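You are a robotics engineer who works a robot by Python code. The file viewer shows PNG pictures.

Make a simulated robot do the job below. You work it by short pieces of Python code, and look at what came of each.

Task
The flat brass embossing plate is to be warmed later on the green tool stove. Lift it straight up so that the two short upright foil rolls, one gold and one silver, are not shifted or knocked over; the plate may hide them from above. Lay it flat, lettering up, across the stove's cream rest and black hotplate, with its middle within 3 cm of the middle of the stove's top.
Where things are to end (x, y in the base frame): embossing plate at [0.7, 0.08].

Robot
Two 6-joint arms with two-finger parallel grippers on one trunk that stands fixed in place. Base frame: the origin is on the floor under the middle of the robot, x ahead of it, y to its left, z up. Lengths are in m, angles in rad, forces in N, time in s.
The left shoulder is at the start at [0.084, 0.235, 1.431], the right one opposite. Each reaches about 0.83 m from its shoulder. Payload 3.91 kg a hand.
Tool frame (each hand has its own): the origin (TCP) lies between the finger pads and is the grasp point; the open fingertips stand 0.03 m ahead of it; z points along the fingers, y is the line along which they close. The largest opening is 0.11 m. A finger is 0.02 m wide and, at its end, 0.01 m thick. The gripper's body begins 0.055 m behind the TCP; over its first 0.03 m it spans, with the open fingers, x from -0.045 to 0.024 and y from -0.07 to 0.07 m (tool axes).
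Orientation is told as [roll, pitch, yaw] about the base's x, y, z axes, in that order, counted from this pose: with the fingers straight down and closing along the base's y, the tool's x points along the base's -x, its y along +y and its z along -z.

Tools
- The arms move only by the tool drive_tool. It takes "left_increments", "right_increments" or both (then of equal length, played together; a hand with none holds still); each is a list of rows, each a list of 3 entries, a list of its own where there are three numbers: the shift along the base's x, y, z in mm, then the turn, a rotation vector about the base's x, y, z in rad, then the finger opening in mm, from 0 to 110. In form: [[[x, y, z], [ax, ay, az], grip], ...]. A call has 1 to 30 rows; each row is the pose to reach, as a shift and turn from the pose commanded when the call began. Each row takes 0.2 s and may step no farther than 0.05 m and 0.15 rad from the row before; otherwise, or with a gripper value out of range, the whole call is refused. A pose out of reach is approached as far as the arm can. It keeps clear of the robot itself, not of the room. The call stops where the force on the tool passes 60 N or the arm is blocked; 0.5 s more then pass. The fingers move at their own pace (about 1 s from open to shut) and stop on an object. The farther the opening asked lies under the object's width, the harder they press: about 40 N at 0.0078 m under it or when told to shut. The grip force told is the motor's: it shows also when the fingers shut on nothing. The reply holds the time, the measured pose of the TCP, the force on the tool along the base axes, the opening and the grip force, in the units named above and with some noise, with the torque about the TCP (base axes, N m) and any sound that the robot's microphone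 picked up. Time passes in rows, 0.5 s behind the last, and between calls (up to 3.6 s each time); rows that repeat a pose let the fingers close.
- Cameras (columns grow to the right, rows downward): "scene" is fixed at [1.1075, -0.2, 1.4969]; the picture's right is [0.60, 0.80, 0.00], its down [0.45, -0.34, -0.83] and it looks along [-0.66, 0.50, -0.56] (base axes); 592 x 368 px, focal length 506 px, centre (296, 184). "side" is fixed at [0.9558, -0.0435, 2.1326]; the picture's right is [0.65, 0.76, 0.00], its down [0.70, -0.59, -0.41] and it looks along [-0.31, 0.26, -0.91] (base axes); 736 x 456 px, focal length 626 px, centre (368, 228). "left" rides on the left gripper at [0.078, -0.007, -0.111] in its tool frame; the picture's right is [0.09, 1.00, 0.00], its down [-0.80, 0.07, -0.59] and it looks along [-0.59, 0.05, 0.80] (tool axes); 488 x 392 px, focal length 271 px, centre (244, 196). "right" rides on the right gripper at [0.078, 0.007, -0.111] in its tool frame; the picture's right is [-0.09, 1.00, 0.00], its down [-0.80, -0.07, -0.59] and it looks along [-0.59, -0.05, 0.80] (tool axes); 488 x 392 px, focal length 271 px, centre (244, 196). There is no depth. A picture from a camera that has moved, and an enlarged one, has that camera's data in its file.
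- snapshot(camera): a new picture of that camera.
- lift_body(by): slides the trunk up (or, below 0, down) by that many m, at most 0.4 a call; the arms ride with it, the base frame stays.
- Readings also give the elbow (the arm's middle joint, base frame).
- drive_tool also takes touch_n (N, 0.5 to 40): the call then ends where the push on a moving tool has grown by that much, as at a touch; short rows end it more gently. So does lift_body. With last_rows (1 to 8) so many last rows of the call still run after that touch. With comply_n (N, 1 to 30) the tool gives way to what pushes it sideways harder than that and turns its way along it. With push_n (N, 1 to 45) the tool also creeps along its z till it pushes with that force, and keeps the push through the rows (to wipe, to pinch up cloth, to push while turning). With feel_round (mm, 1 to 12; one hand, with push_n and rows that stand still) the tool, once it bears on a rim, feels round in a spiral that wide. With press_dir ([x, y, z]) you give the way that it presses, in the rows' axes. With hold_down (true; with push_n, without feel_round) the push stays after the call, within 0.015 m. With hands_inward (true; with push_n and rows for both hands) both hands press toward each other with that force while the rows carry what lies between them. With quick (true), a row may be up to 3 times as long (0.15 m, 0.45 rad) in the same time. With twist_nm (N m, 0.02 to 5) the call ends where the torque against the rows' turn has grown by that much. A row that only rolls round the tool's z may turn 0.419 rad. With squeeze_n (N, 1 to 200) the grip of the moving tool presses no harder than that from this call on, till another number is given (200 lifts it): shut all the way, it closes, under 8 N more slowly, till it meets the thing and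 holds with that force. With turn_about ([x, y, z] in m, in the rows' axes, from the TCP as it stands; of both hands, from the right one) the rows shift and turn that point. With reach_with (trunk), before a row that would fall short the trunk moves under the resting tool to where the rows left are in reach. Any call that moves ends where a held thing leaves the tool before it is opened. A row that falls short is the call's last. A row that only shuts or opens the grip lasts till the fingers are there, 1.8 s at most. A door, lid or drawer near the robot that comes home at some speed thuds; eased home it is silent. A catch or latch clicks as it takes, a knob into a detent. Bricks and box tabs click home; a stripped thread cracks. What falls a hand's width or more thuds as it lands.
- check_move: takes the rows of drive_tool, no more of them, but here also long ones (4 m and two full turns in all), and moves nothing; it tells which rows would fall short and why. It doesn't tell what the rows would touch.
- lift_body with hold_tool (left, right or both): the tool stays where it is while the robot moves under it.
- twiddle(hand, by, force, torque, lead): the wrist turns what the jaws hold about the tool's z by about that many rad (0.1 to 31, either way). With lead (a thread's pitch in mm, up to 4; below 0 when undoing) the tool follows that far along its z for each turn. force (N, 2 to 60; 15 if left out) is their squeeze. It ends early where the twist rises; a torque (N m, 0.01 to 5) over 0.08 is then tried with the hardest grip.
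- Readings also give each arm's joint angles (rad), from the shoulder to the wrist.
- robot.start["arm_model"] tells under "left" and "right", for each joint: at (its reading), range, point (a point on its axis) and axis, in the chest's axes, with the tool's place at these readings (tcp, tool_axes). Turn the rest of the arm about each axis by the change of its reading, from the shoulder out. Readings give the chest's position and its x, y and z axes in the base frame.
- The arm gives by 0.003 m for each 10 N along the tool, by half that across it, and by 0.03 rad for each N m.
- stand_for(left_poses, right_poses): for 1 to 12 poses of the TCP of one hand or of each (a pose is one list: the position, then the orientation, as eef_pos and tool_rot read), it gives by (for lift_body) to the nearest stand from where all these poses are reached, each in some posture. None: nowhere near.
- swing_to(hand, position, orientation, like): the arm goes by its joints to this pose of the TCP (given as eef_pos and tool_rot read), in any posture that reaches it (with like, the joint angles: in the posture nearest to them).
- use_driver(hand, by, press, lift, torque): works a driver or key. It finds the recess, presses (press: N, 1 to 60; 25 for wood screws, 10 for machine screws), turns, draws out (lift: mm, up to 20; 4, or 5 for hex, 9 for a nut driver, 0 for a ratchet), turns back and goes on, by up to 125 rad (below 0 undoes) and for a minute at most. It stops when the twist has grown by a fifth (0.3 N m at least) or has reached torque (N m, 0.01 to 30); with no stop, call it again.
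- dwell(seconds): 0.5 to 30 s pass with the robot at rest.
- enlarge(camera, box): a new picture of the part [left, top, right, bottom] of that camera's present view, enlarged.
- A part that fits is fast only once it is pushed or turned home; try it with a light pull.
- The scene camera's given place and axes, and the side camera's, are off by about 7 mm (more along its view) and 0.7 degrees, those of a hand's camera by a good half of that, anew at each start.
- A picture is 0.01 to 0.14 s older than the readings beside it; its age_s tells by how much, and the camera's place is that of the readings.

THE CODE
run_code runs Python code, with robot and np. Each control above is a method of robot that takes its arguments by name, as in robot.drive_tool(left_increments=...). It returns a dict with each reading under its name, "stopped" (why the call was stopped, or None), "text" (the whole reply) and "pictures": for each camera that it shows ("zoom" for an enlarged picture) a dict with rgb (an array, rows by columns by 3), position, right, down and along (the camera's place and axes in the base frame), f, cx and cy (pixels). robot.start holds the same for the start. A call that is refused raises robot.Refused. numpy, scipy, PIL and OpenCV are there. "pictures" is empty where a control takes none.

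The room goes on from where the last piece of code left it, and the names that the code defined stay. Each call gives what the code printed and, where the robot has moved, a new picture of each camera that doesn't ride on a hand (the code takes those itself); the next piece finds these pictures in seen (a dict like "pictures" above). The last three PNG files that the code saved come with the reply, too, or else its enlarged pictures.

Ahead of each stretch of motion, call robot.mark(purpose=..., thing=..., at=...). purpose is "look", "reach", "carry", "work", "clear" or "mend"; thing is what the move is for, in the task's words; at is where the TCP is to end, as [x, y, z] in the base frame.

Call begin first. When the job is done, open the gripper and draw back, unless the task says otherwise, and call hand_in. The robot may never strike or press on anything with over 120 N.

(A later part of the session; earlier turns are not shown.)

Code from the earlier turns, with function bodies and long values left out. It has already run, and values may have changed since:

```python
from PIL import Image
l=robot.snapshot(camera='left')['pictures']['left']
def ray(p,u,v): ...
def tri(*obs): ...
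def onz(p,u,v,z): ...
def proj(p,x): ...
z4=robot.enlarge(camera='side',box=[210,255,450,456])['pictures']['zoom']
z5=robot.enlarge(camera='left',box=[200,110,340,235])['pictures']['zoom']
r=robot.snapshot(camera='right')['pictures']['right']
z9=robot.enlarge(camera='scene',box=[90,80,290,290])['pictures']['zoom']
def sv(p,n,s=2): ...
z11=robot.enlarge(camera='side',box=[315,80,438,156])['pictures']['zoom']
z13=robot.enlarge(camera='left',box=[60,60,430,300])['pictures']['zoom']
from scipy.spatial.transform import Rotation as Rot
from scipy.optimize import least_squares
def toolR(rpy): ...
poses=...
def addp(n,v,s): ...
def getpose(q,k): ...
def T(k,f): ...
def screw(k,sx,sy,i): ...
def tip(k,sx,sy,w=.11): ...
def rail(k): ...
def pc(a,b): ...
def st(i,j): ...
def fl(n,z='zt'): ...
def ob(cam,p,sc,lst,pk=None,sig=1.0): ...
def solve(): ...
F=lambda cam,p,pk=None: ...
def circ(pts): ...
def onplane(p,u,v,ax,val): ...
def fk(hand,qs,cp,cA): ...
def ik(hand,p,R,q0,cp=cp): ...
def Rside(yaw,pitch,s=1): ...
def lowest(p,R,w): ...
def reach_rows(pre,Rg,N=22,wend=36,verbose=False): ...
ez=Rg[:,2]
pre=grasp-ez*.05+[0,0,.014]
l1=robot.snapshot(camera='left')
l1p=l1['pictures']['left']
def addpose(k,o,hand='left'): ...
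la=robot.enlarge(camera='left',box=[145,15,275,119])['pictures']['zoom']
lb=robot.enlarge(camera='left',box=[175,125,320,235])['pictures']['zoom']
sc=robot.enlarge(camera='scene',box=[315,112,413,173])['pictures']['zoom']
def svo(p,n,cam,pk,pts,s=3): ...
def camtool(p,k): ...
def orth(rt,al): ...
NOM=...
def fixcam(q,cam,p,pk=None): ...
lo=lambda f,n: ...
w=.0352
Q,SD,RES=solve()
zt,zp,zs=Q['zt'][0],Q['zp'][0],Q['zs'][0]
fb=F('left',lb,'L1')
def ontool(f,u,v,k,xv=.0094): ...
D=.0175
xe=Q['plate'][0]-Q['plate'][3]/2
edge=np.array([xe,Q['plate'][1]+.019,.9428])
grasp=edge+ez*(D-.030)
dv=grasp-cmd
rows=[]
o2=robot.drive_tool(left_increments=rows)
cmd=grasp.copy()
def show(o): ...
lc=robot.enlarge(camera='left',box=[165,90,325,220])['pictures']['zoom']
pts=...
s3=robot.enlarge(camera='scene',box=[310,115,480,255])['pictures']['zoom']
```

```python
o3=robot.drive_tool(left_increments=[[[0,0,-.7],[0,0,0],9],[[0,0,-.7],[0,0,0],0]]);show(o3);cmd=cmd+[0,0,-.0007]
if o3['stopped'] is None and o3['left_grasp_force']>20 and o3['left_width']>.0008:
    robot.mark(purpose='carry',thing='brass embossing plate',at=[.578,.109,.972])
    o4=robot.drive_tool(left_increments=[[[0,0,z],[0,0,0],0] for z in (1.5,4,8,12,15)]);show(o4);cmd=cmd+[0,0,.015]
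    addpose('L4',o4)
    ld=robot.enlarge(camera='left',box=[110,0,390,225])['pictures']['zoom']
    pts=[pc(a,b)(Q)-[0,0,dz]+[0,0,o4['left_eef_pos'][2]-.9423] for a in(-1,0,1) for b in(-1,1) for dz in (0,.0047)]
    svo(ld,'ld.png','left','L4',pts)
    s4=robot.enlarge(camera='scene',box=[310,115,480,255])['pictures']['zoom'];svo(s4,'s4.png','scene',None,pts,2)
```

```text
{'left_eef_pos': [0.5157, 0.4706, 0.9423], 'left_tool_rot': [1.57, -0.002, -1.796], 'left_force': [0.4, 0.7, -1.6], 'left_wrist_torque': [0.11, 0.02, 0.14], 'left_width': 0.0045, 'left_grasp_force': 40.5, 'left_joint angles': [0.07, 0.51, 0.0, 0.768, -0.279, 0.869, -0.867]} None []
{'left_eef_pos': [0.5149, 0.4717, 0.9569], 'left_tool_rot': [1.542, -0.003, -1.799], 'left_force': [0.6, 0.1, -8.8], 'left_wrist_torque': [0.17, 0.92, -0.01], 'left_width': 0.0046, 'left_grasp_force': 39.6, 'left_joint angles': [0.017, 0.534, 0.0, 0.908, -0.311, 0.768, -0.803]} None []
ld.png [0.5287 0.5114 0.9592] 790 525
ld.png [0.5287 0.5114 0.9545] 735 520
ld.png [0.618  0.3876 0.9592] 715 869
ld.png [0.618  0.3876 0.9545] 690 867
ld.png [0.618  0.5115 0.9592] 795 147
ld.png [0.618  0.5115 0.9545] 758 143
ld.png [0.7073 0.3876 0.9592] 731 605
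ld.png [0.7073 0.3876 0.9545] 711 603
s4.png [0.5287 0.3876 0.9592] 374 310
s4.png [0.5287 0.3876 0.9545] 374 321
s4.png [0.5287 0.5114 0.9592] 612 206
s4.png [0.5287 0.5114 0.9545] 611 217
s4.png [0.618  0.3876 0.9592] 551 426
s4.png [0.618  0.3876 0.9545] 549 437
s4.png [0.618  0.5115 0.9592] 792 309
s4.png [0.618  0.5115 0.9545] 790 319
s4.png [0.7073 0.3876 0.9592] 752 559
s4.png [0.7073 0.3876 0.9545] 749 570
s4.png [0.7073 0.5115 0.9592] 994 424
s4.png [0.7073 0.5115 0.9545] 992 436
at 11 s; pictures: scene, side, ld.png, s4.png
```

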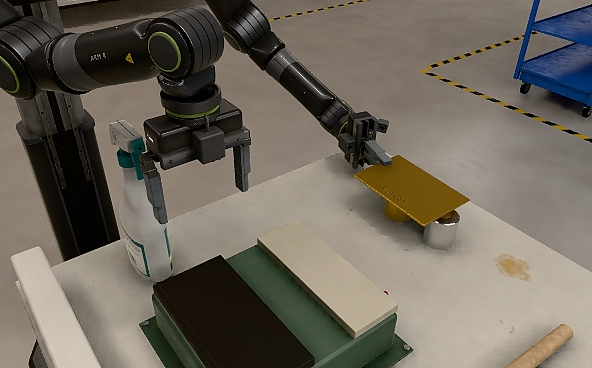

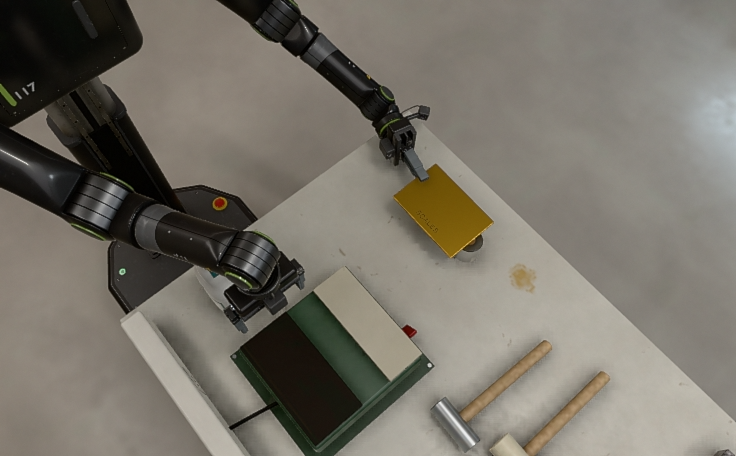

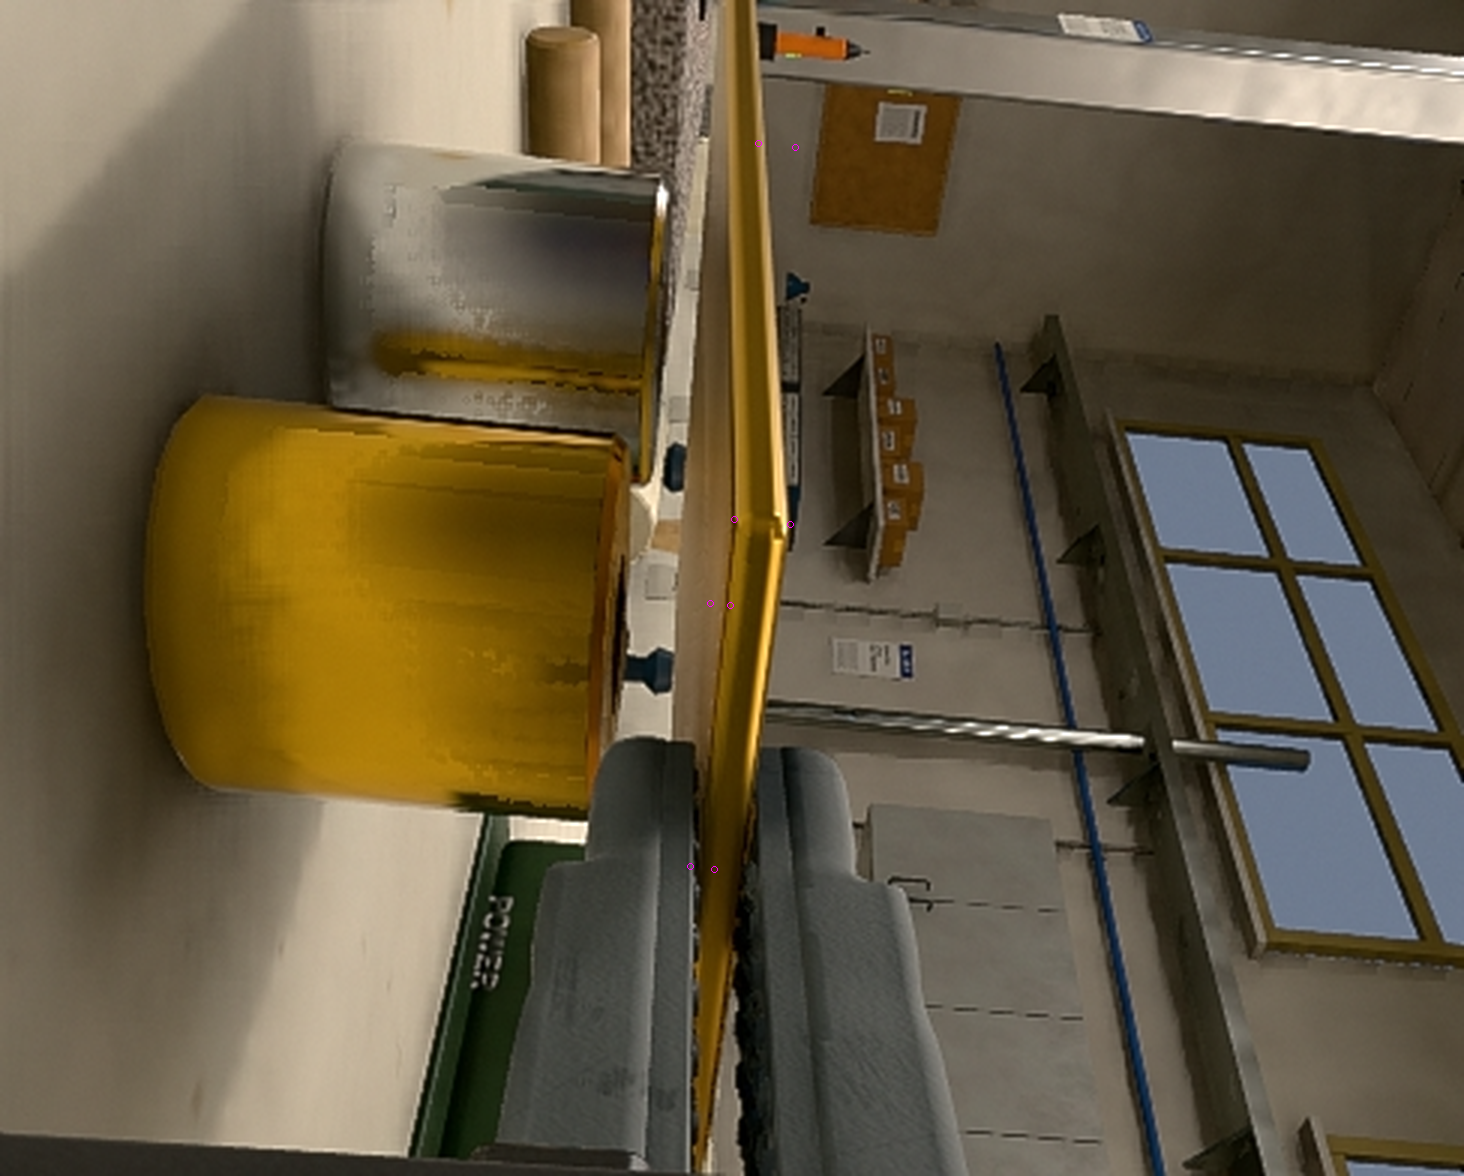

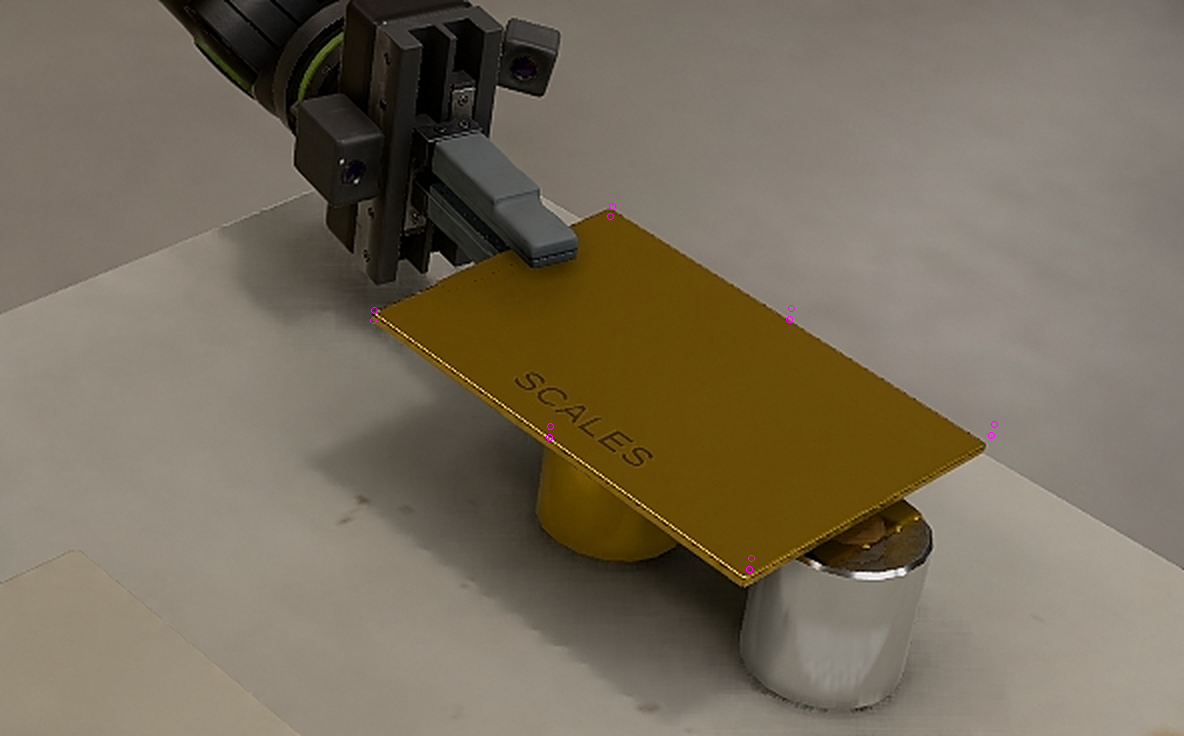

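```python
import cv2
bx=[215,20,296,150]
a=robot.enlarge(camera='left',box=bx)['pictures']['zoom']
o5=robot.dwell(seconds=1.0);show(o5);print(o4['time'],o5['time'])
b=robot.enlarge(camera='left',box=bx)['pictures']['zoom']
ld2=robot.enlarge(camera='left',box=[110,0,390,225])['pictures']['zoom']
def topedge(p,vs,u0,u1):
    im=p['rgb'].astype(float);sat=(im[...,0]-im[...,2])/(im[...,0]+im[...,2]+1);out=[]
    for v in vs:
        s=sat[v-2:v+3,u0:u1].mean(0);i=np.where(s>.5)[0].max()
        out.append(u0+i+(s[i]-.5)/(s[i]-s[i+1]))
    return np.round(out,2)
print(a['f'],topedge(a,[10,60,120,300,380],150,330),topedge(b,[10,60,120,300,380],150,330))
print(ld['f'],topedge(ld,[35,55,80,200,220],230,268),topedge(ld2,[35,55,80,200,220],230,268))
Image.fromarray(np.hstack([a['rgb'],b['rgb']])).save('ab.png')
```

```text
{'left_eef_pos': [0.5152, 0.4717, 0.9566], 'left_tool_rot': [1.542, -0.003, -1.799], 'left_force': [-0.2, 0.4, -8.4], 'left_mean force': [0.19, 0.14, -9.35], 'left_wrist_torque': [0.21, 0.97, 0.01], 'left_width': 0.0046, 'left_grasp_force': 40.3, 'left_joint angles': [0.019, 0.534, 0.0, 0.904, -0.311, 0.77, -0.803]} None ['left_mean force: [0.19, 0.14, -9.35]', 'right_mean force: [0.1, 0.0, -0.2]']
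10.7 11.7
Traceback (most recent call last):
  File "code19", line 14, in <module>
    print(a['f'],topedge(a,[10,60,120,300,380],150,330),topedge(b,[10,60,120,300,380],150,330))
                 ~~~~~~~^^^^^^^^^^^^^^^^^^^^^^^^^^^^^^^
  File "code19", line 12, in topedge
    out.append(u0+i+(s[i]-.5)/(s[i]-s[i+1]))
                                    ~^^^^^
IndexError: index 180 is out of bounds for axis 0 with size 180
at 12 s; pictures: scene, side, 050_zoom.png, 052_zoom.png, 053_zoom.png
```

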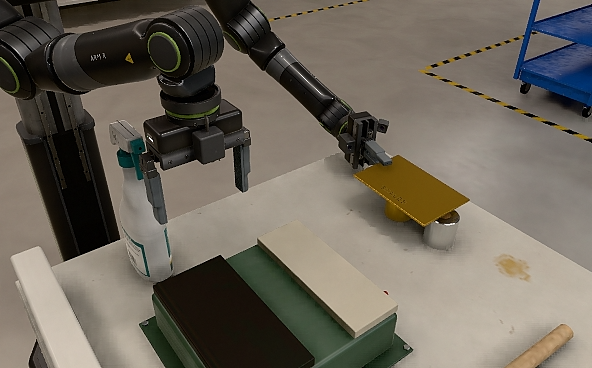

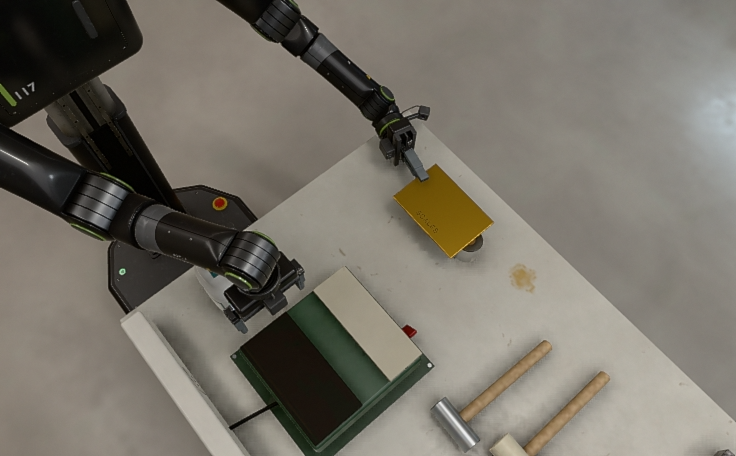

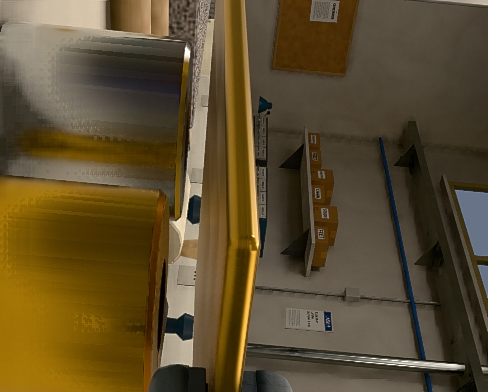

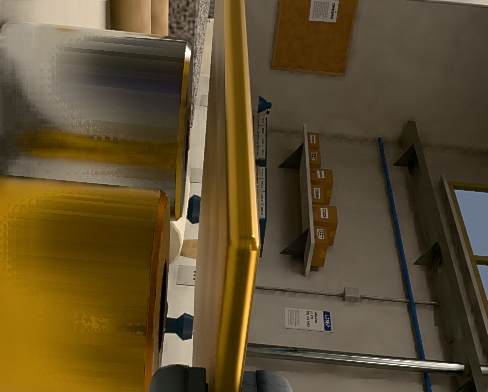

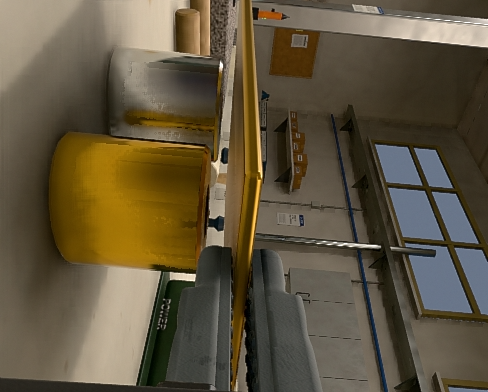

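```python
print(a['f'],topedge(a,[10,60,90,290,330],215,266),topedge(b,[10,60,90,290,330],215,266))
print(ld['f'],topedge(ld,[35,55,80,200,220],235,265),topedge(ld2,[35,55,80,200,220],235,265))
# plate pose in the grip
f4=F('scene',s4);fd=F('left',ld,'L4');Lp,Wp=Q['plate'][3:5]
def platefit(obs,x0):
    def f(x):
        R=Rot.from_rotvec(x[3:]).as_matrix()
        return np.concatenate([(proj(c,x[:3]+R@np.array([a_*Lp/2,b_*Wp/2,0]))-np.array([u,v])/s) for c,s,a_,b_,u,v in obs])
    so=least_squares(f,np.r_[x0,0,0,0]);return so.x,abs(so.fun).max()
print(platefit([(f4,2,-1,-1,373,313),(f4,2,-1,1,610,208),(f4,2,1,1,987,445),(f4,2,1,-1,746,578),(fd,3,-1,1,787,526)],[.618,.45,.955]))
```

```text
816.3 [240.87 243.61 245.11 253.51 247.55] [240.62 243.34 244.88 253.29 247.66]
471.6 [251.23 252.42 253.67 259.25 256.56] [250.99 252.17 253.62 259.26 256.59]
(array([ 0.6178,  0.4491,  0.9548,  0.0029,  0.0434, -0.0019]), np.float64(0.8806364633299495))
at 12 s; pictures: none, as the robot has not moved
```

```python
def ss(s): s=min(1,max(0,s));return s*s*(3-2*s)
above=np.array([.5775,.1095,.992])
dv=above-cmd;rows=[];N=26;zl=1.005-cmd[2]
for i in range(1,N+1):
    a=ss(i/8);b=ss((i-6)/20);c=ss((i-21)/5)
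    rows.append([[dv[0]*b*1000,dv[1]*b*1000,(zl*a+(dv[2]-zl)*c)*1000],[-.003*a,-.040*a,0],0])
lastr=rows[-1]
ck=robot.check_move(left_increments=rows+[[(np.array(lastr[0])+[0,0,-21]).tolist(),lastr[1],0],[(np.array(lastr[0])+[0,0,-20]-ez*60).tolist(),[0,0,0],10]])['text'];print(ck)
if 'every row' in ck:
    robot.mark(purpose='carry',thing='brass embossing plate',at=[.5775,.1095,.972])
    o6=robot.drive_tool(left_increments=rows);show(o6);cmd=above.copy();addpose('L6',o6);addpose('R6',o6,'right')
    Q['pt_R6']=Q['pt_R0'].copy()
    le=robot.enlarge(camera='left',box=[110,0,390,225])['pictures']['zoom']
    pts=[st(i,j)(Q)-[0,0,dz] for i in(0,1) for j in (1,2,3) for dz in (0,.015)]
    svo(le,'le.png','left','L6',pts)
    s6=robot.enlarge(camera='scene',box=[140,180,420,355])['pictures']['zoom'];sv(s6,'s6.png')
    r6=robot.enlarge(camera='right',box=[170,10,440,240])['pictures']['zoom'];svo(r6,'r6.png','right','R6',pts)
```

```text
every row is in reach
{'left_eef_pos': [0.5491, 0.2672, 1.0069], 'left_tool_rot': [1.608, 0.002, -1.803], 'left_force': [0.1, 0.8, 0.0], 'left_wrist_torque': [-0.03, -0.02, 0.02], 'left_width': 0.0, 'left_grasp_force': 31.0, 'left_joint angles': [-0.049, 0.175, 0.0, 1.395, -0.642, 0.38, -0.778]} stopped in row 17 (left hand): the held thing left the tool; the commanded pose is now the measured one []
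le.png [0.586  0.2091 0.9695] 418 1034
le.png [0.586  0.2091 0.9545] 313 1030
le.png [0.8146 0.064  0.9695] 526 779
le.png [0.8146 0.064  0.9545] 480 777
le.png [0.8148 0.1295 0.9695] 524 605
le.png [0.8148 0.1295 0.9545] 472 602
le.png [0.815  0.2086 0.9695] 521 330
le.png [0.815  0.2086 0.9545] 460 325
r6.png [0.5857 0.0645 0.9695] 558 384
r6.png [0.5857 0.0645 0.9545] 552 363
r6.png [0.5859 0.13   0.9695] 932 351
r6.png [0.5859 0.13   0.9545] 908 331
r6.png [0.586  0.2091 0.9695] 1397 309
r6.png [0.586  0.2091 0.9545] 1350 291
at 15 s; pictures: scene, side, le.png, s6.png, r6.png
```

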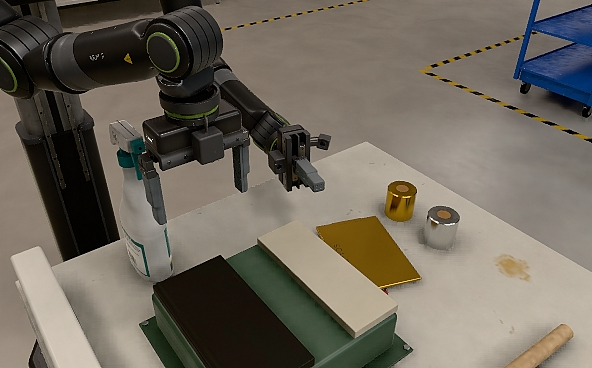

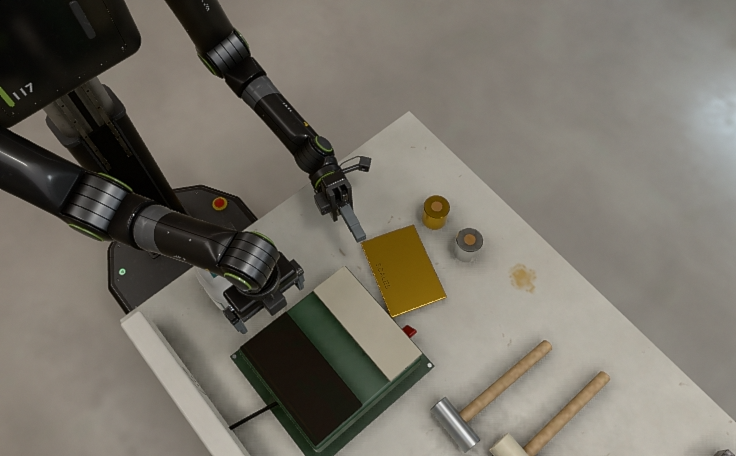

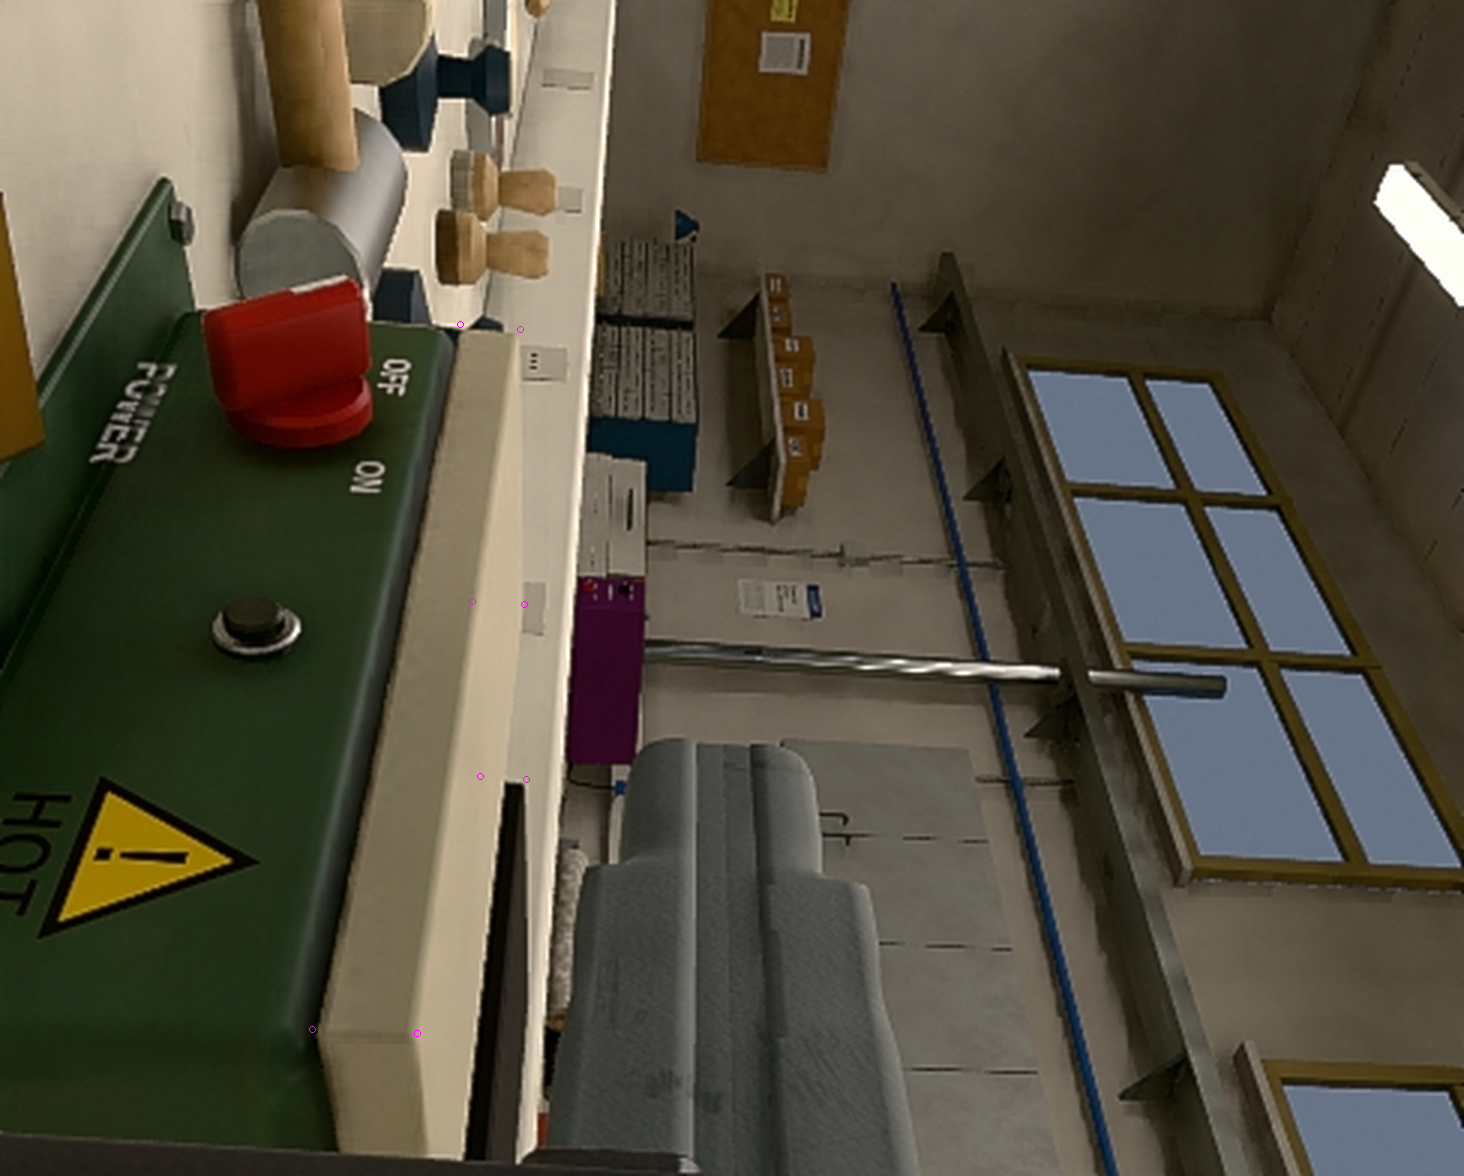

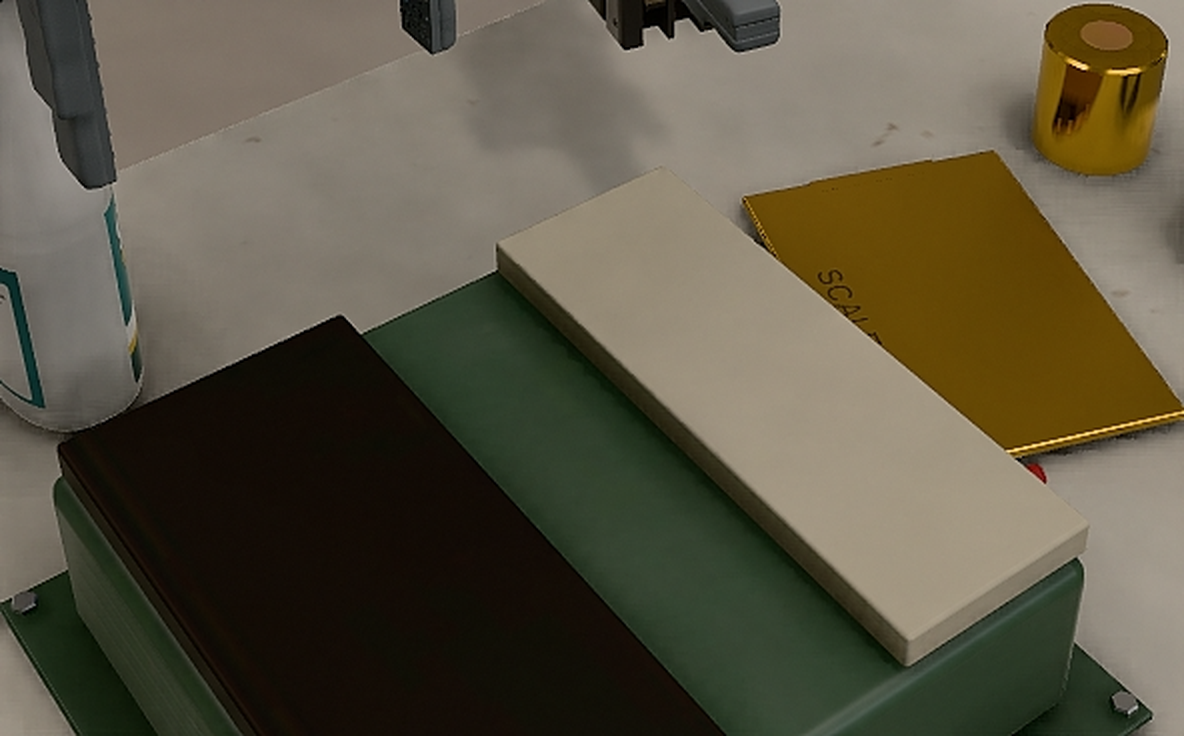

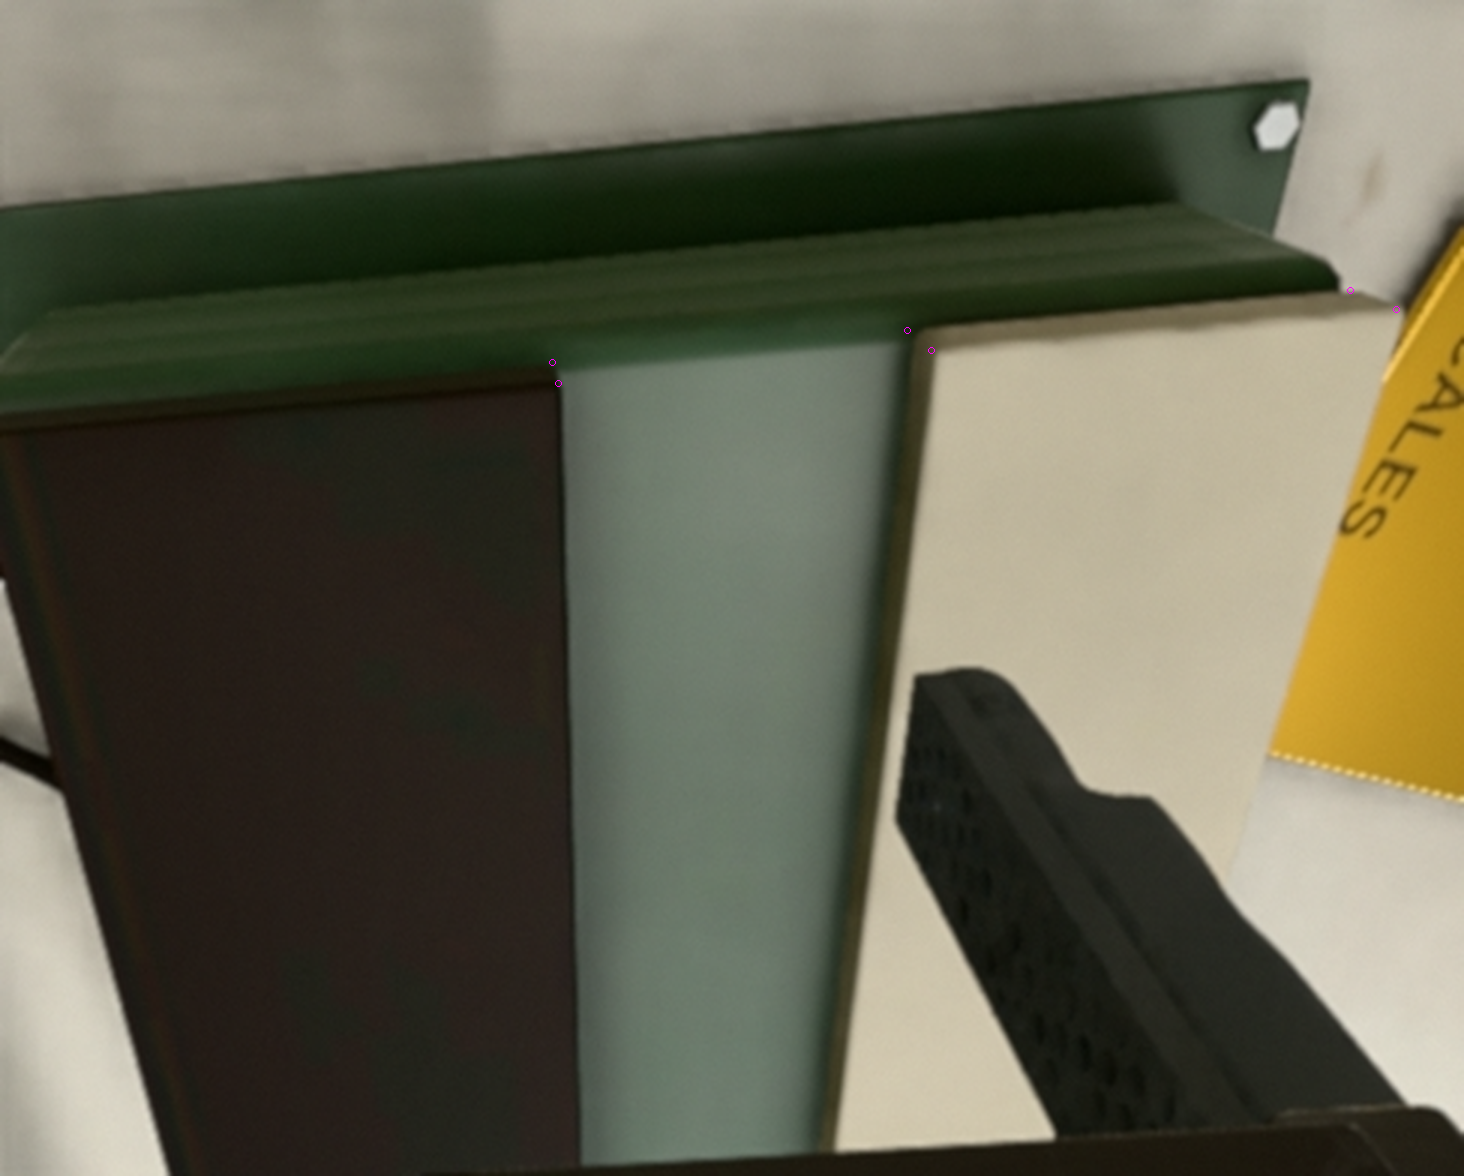

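```python
print(o6['text'])
t1=robot.enlarge(camera='side',box=[335,185,505,345])['pictures']['zoom']
t2=robot.enlarge(camera='scene',box=[380,190,478,256])['pictures']['zoom']
t3=robot.enlarge(camera='scene',box=[295,170,475,300])['pictures']['zoom']
sv(t1,'t1.png');sv(t2,'t2.png');sv(t3,'t3.png')
```

```text
time: 15.4
left_eef_pos: [0.5491, 0.2672, 1.0069]
left_tool_rot: [1.608, 0.002, -1.803]
left_force: [0.1, 0.8, 0.0]
left_wrist_torque: [-0.03, -0.02, 0.02]
left_width: 0.0
left_grasp_force: 31.0
left_joint angles: [-0.049, 0.175, 0.0, 1.395, -0.642, 0.38, -0.778]
left_elbow: [0.0831, 0.2974, 1.0844]
right_eef_pos: [0.6002, 0.0395, 1.1146]
right_tool_rot: [-0.002, 0.004, -0.002]
right_force: [0.0, -1.0, -0.1]
right_wrist_torque: [0.03, 0.0, -0.01]
right_width: 0.11
right_grasp_force: 0.1
right_joint angles: [0.935, -0.344, 0.0, 0.979, -0.124, -1.878, 0.433]
right_elbow: [0.3393, -0.0809, 1.2393]
left joints allow a turn about the tool's z of: [2.269, -3.665]
trunk travel left (down, up): [-0.925, 0.015]
chest position: [0.0067, 0.0014, 1.43]
chest axes: [[1.0, -0.0001, -0.0041], [0.0001, 1.0, -0.0008], [0.0041, 0.0008, 1.0]]
stopped in row 17 (left hand): the held thing left the tool; the commanded pose is now the measured one
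at 15 s; pictures: t1.png, t2.png, t3.png
```

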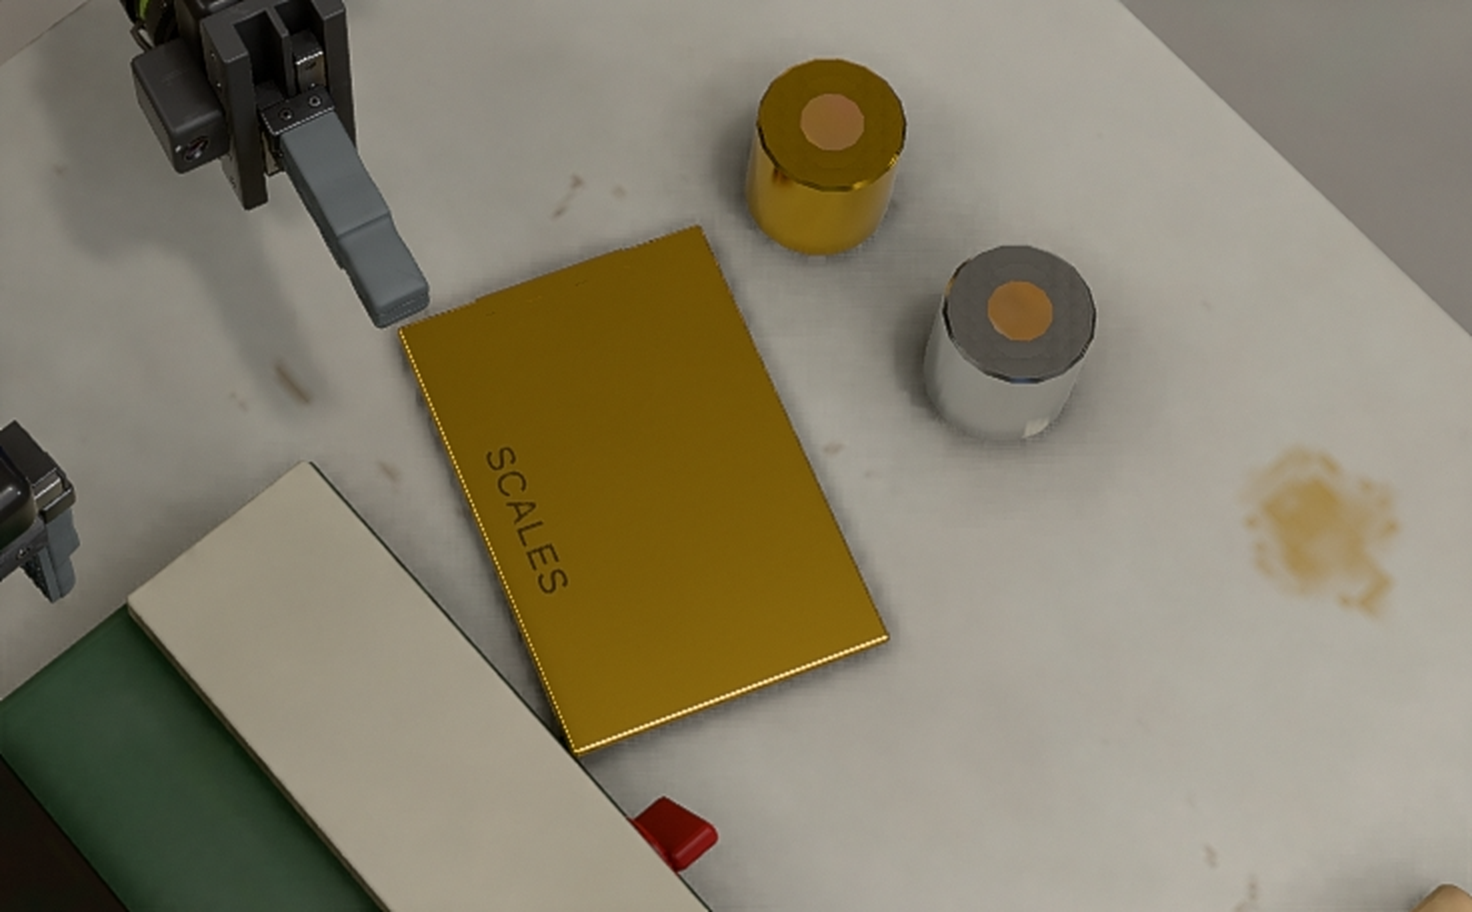

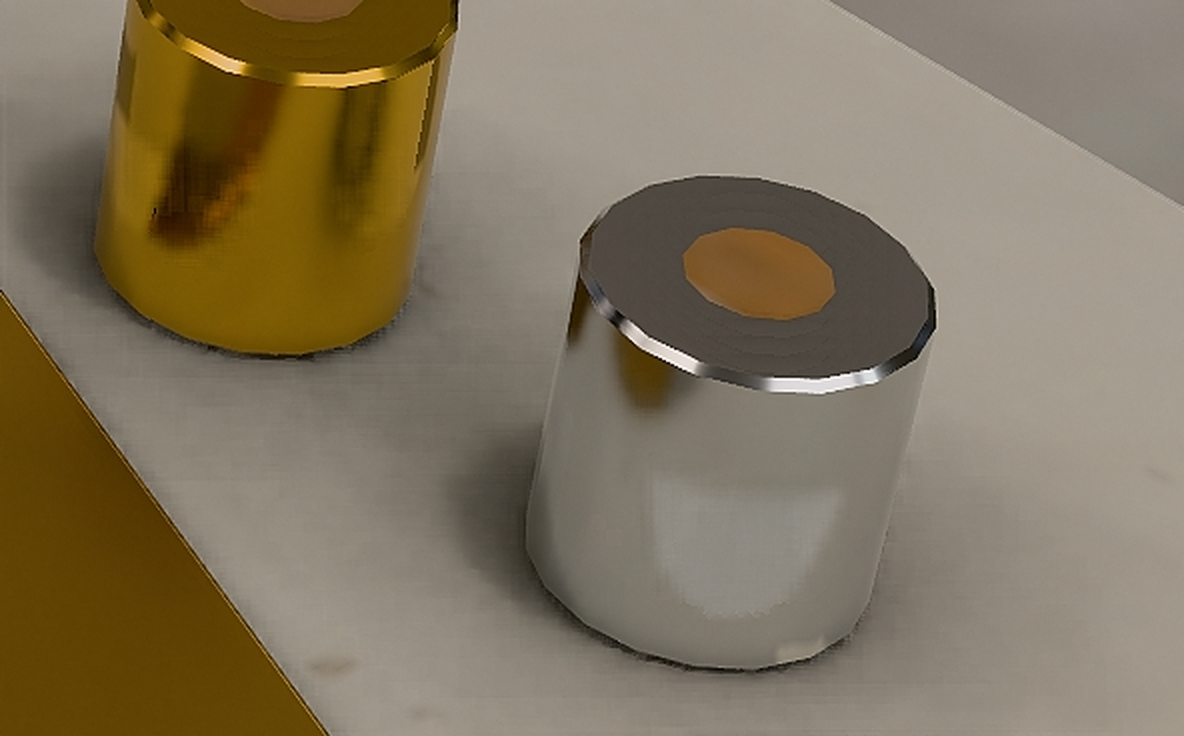

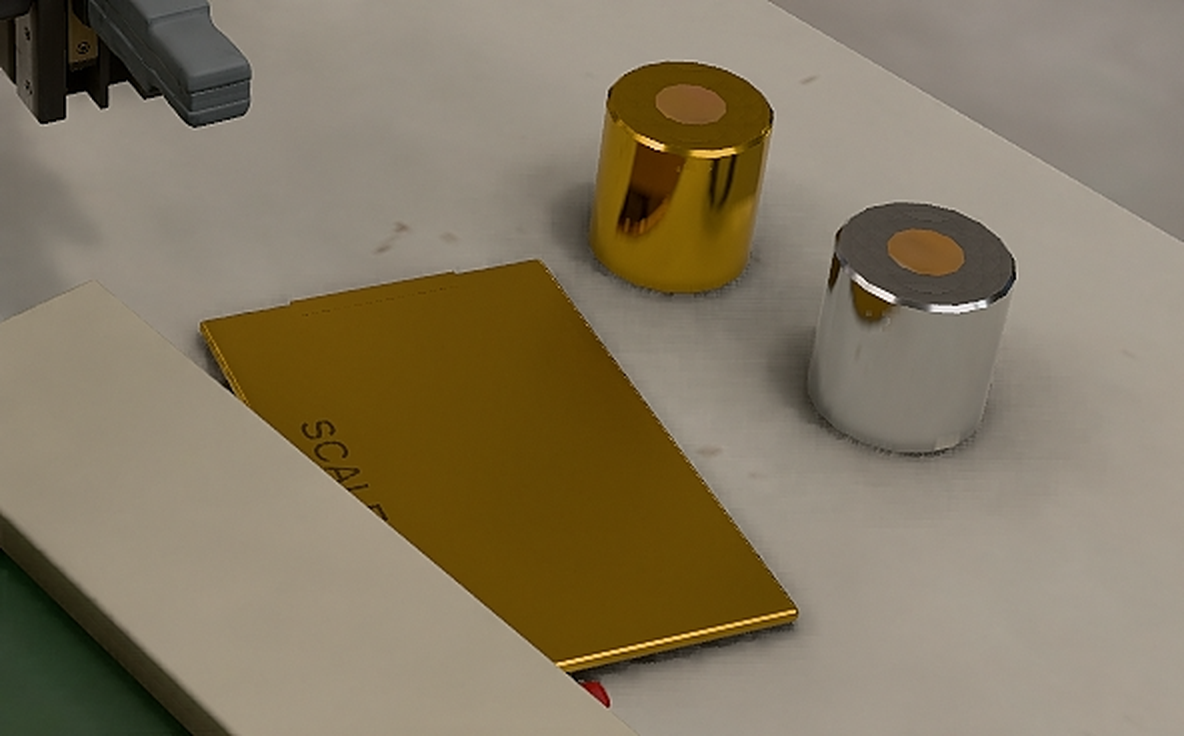

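```python
g1=F('side',t1);g3=F('scene',t3)
X,e=platefit([(g1,2,-1,-1,398,327),(g1,2,-1,1,699,224),(g1,2,1,1,890,635),(g1,2,1,-1,577,752),(g3,2,-1,-1,199,322),(g3,2,-1,1,541,259),(g3,2,1,1,800,610)],[.64,.31,.885]);print(X,e)
Rp=Rot.from_rotvec(X[3:]).as_matrix()
for a_ in(-1,1):
    for b_ in(-1,1): print(a_,b_,X[:3]+Rp@np.array([a_*Lp/2,b_*Wp/2,0]))
print('tri',tri((g1,398/2,327/2),(g3,199/2,322/2)),tri((g1,699/2,224/2),(g3,541/2,259/2)),tri((g1,890/2,635/2),(g3,400,305)))
print('rolls',tri((g1,832/2,122/2),(g3,690/2,104/2)),tri((g1,1020/2,311/2),(g3,926/2,252/2)))
print('knob',[onz(g1,u/2,v/2,z) for u,v,z in [(665,798,.91),(716,835,.94),(680,870,.94)]],tri((g1,714/2,835/2),(g3,603/2,690/2)))
print('table edge',[onz(F('side',z11),u/2,v/2,zt) for u,v in [(1120,373),(860,562),(325,911)]],[onz(F('scene',z9),u/2,v/2,zt) for u,v in [(1183,226),(795,385),(515,492),(110,655)]])
print('flange',onz(F('right',r6,'R6'),1310/3,80/3,zt+.004),onz(F('side',z4),606,251,zt+.004))
cp=np.array(o6['chest position']);cA=o6['chest axes'];qn=np.array(o6['left_joint angles'])
th=X[5];u_=np.array([np.cos(th),np.sin(th),0]);fe=X[:3]+u_*Lp/2
def Rhook(yaw,pitch,s):
    B=np.array([[0,0,s],[0,-s,0],[1,0,0]],float).T
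    return Rot.from_euler('yz',[pitch,yaw]).as_matrix()@B
for s in (1,-1):
  for pit in (40,50,60,70):
    R=Rhook(th,np.radians(pit),s)
    p=fe+u_*.012;p[2]=zt+.001;p=p-R[:,2]*.03+R[:,0]*s*.01
    for dz in (0,-.05,-.1,-.15):
        q,e=ik('left',p,R,[.6,.2,0,.5,-1.3,.3,-.1+s*1.5],cp+[0,0,dz]);print(s,pit,dz,q.round(2),round(e,4))
```

```text
[ 0.6458  0.3169  0.886  -0.0221 -0.0146 -0.3341] 0.7829816593484225
-1 -1 [0.5411 0.2877 0.8856]
-1 1 [0.5818 0.4047 0.8832]
1 -1 [0.7098 0.2292 0.8888]
1 1 [0.7505 0.3462 0.8864]
tri (array([0.5408, 0.2878, 0.8852]), [0.0002, 0.0002]) (array([0.5826, 0.404 , 0.8844]), [0.0003, 0.0003]) (array([0.7503, 0.346 , 0.8864]), [0.0001, 0.0001])
rolls (array([0.6001, 0.4491, 0.9405]), [0.0, 0.0]) (array([0.7001, 0.4491, 0.9405]), [0.0, 0.0])
knob [array([0.7467, 0.2376, 0.91  ]), array([0.7726, 0.2353, 0.94  ]), array([0.7737, 0.2179, 0.94  ])] (array([0.7722, 0.2342, 0.9415]), [0.0003, 0.0003])
table edge [array([0.3523, 0.5954, 0.8804]), array([0.3525, 0.5266, 0.8804]), array([0.346 , 0.3957, 0.8804])] [array([0.3543, 0.5699, 0.8804]), array([0.3576, 0.2533, 0.8804]), array([0.3533, 0.075 , 0.8804]), array([ 0.354 , -0.1385,  0.8804])]
flange [0.5606 0.2295 0.8844] [0.839  0.2298 0.8844]
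1 40 0 [ 0.81  0.25  0.    0.12  1.51 -0.41  1.62] 0.0068
1 40 -0.05 [ 0.64  0.27  0.    0.66  0.9  -0.57  2.32] 0.0
1 40 -0.1 [ 0.59  0.3   0.    0.92  0.73 -0.73  2.55] 0.0
1 40 -0.15 [ 0.58  0.33  0.    1.09  0.66 -0.87  2.69] 0.0
1 50 0 [ 0.87  0.25  0.    0.12  1.01 -0.47  2.1 ] 0.0105
1 50 -0.05 [ 0.73  0.27  0.    0.58  0.68 -0.71  2.5 ] 0.0
1 50 -0.1 [ 0.68  0.29  0.    0.85  0.59 -0.89  2.66] 0.0
1 50 -0.15 [ 0.67  0.32  0.    1.02  0.56 -1.04  2.75] 0.0
1 60 0 [ 0.92  0.24  0.    0.12  0.67 -0.6   2.41] 0.0215
1 60 -0.05 [ 0.9   0.26  0.    0.32  0.58 -0.77  2.54] 0.0
1 60 -0.1 [ 0.8   0.28  0.    0.69  0.49 -1.02  2.7 ] 0.0
1 60 -0.15 [ 0.79  0.31  0.    0.88  0.48 -1.18  2.77] 0.0
1 70 0 [ 0.96  0.22  0.    0.12  0.47 -0.74  2.58] 0.0387
1 70 -0.05 [ 1.03  0.24  0.    0.12  0.46 -0.83  2.6 ] 0.0163
1 70 -0.1 [ 1.01  0.27  0.    0.32  0.43 -1.03  2.67] 0.0
1 70 -0.15 [ 0.94  0.29  0.    0.63  0.4  -1.26  2.76] 0.0
-1 40 0 [ 0.81  0.25  0.    0.12  1.51 -0.41 -1.52] 0.0068
-1 40 -0.05 [ 0.64  0.27  0.    0.66  0.9  -0.57 -0.82] 0.0
-1 40 -0.1 [ 0.59  0.3   0.    0.92  0.73 -0.73 -0.59] 0.0
-1 40 -0.15 [ 0.58  0.33  0.    1.09  0.66 -0.87 -0.45] 0.0
-1 50 0 [ 0.87  0.25  0.    0.12  1.01 -0.47 -1.04] 0.0105
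-1 50 -0.05 [ 0.73  0.27  0.    0.58  0.68 -0.71 -0.64] 0.0
-1 50 -0.1 [ 0.68  0.29  0.    0.85  0.59 -0.89 -0.48] 0.0
-1 50 -0.15 [ 0.67  0.32  0.    1.02  0.56 -1.04 -0.39] 0.0
-1 60 0 [ 0.92  0.24  0.    0.12  0.67 -0.6  -0.73] 0.0215
-1 60 -0.05 [ 0.9   0.26  0.    0.32  0.58 -0.77 -0.6 ] 0.0
-1 60 -0.1 [ 0.8   0.28  0.    0.69  0.49 -1.02 -0.45] 0.0
-1 60 -0.15 [ 0.79  0.31  0.    0.88  0.48 -1.18 -0.37] 0.0
-1 70 0 [ 0.96  0.22  0.    0.12  0.47 -0.74 -0.56] 0.0387
-1 70 -0.05 [ 1.03  0.24  0.    0.12  0.46 -0.83 -0.54] 0.0163
-1 70 -0.1 [ 1.01  0.27  0.    0.32  0.43 -1.03 -0.47] 0.0
-1 70 -0.15 [ 0.94  0.29  0.    0.63  0.4  -1.26 -0.38] 0.0
at 15 s; pictures: none, as the robot has not moved
```

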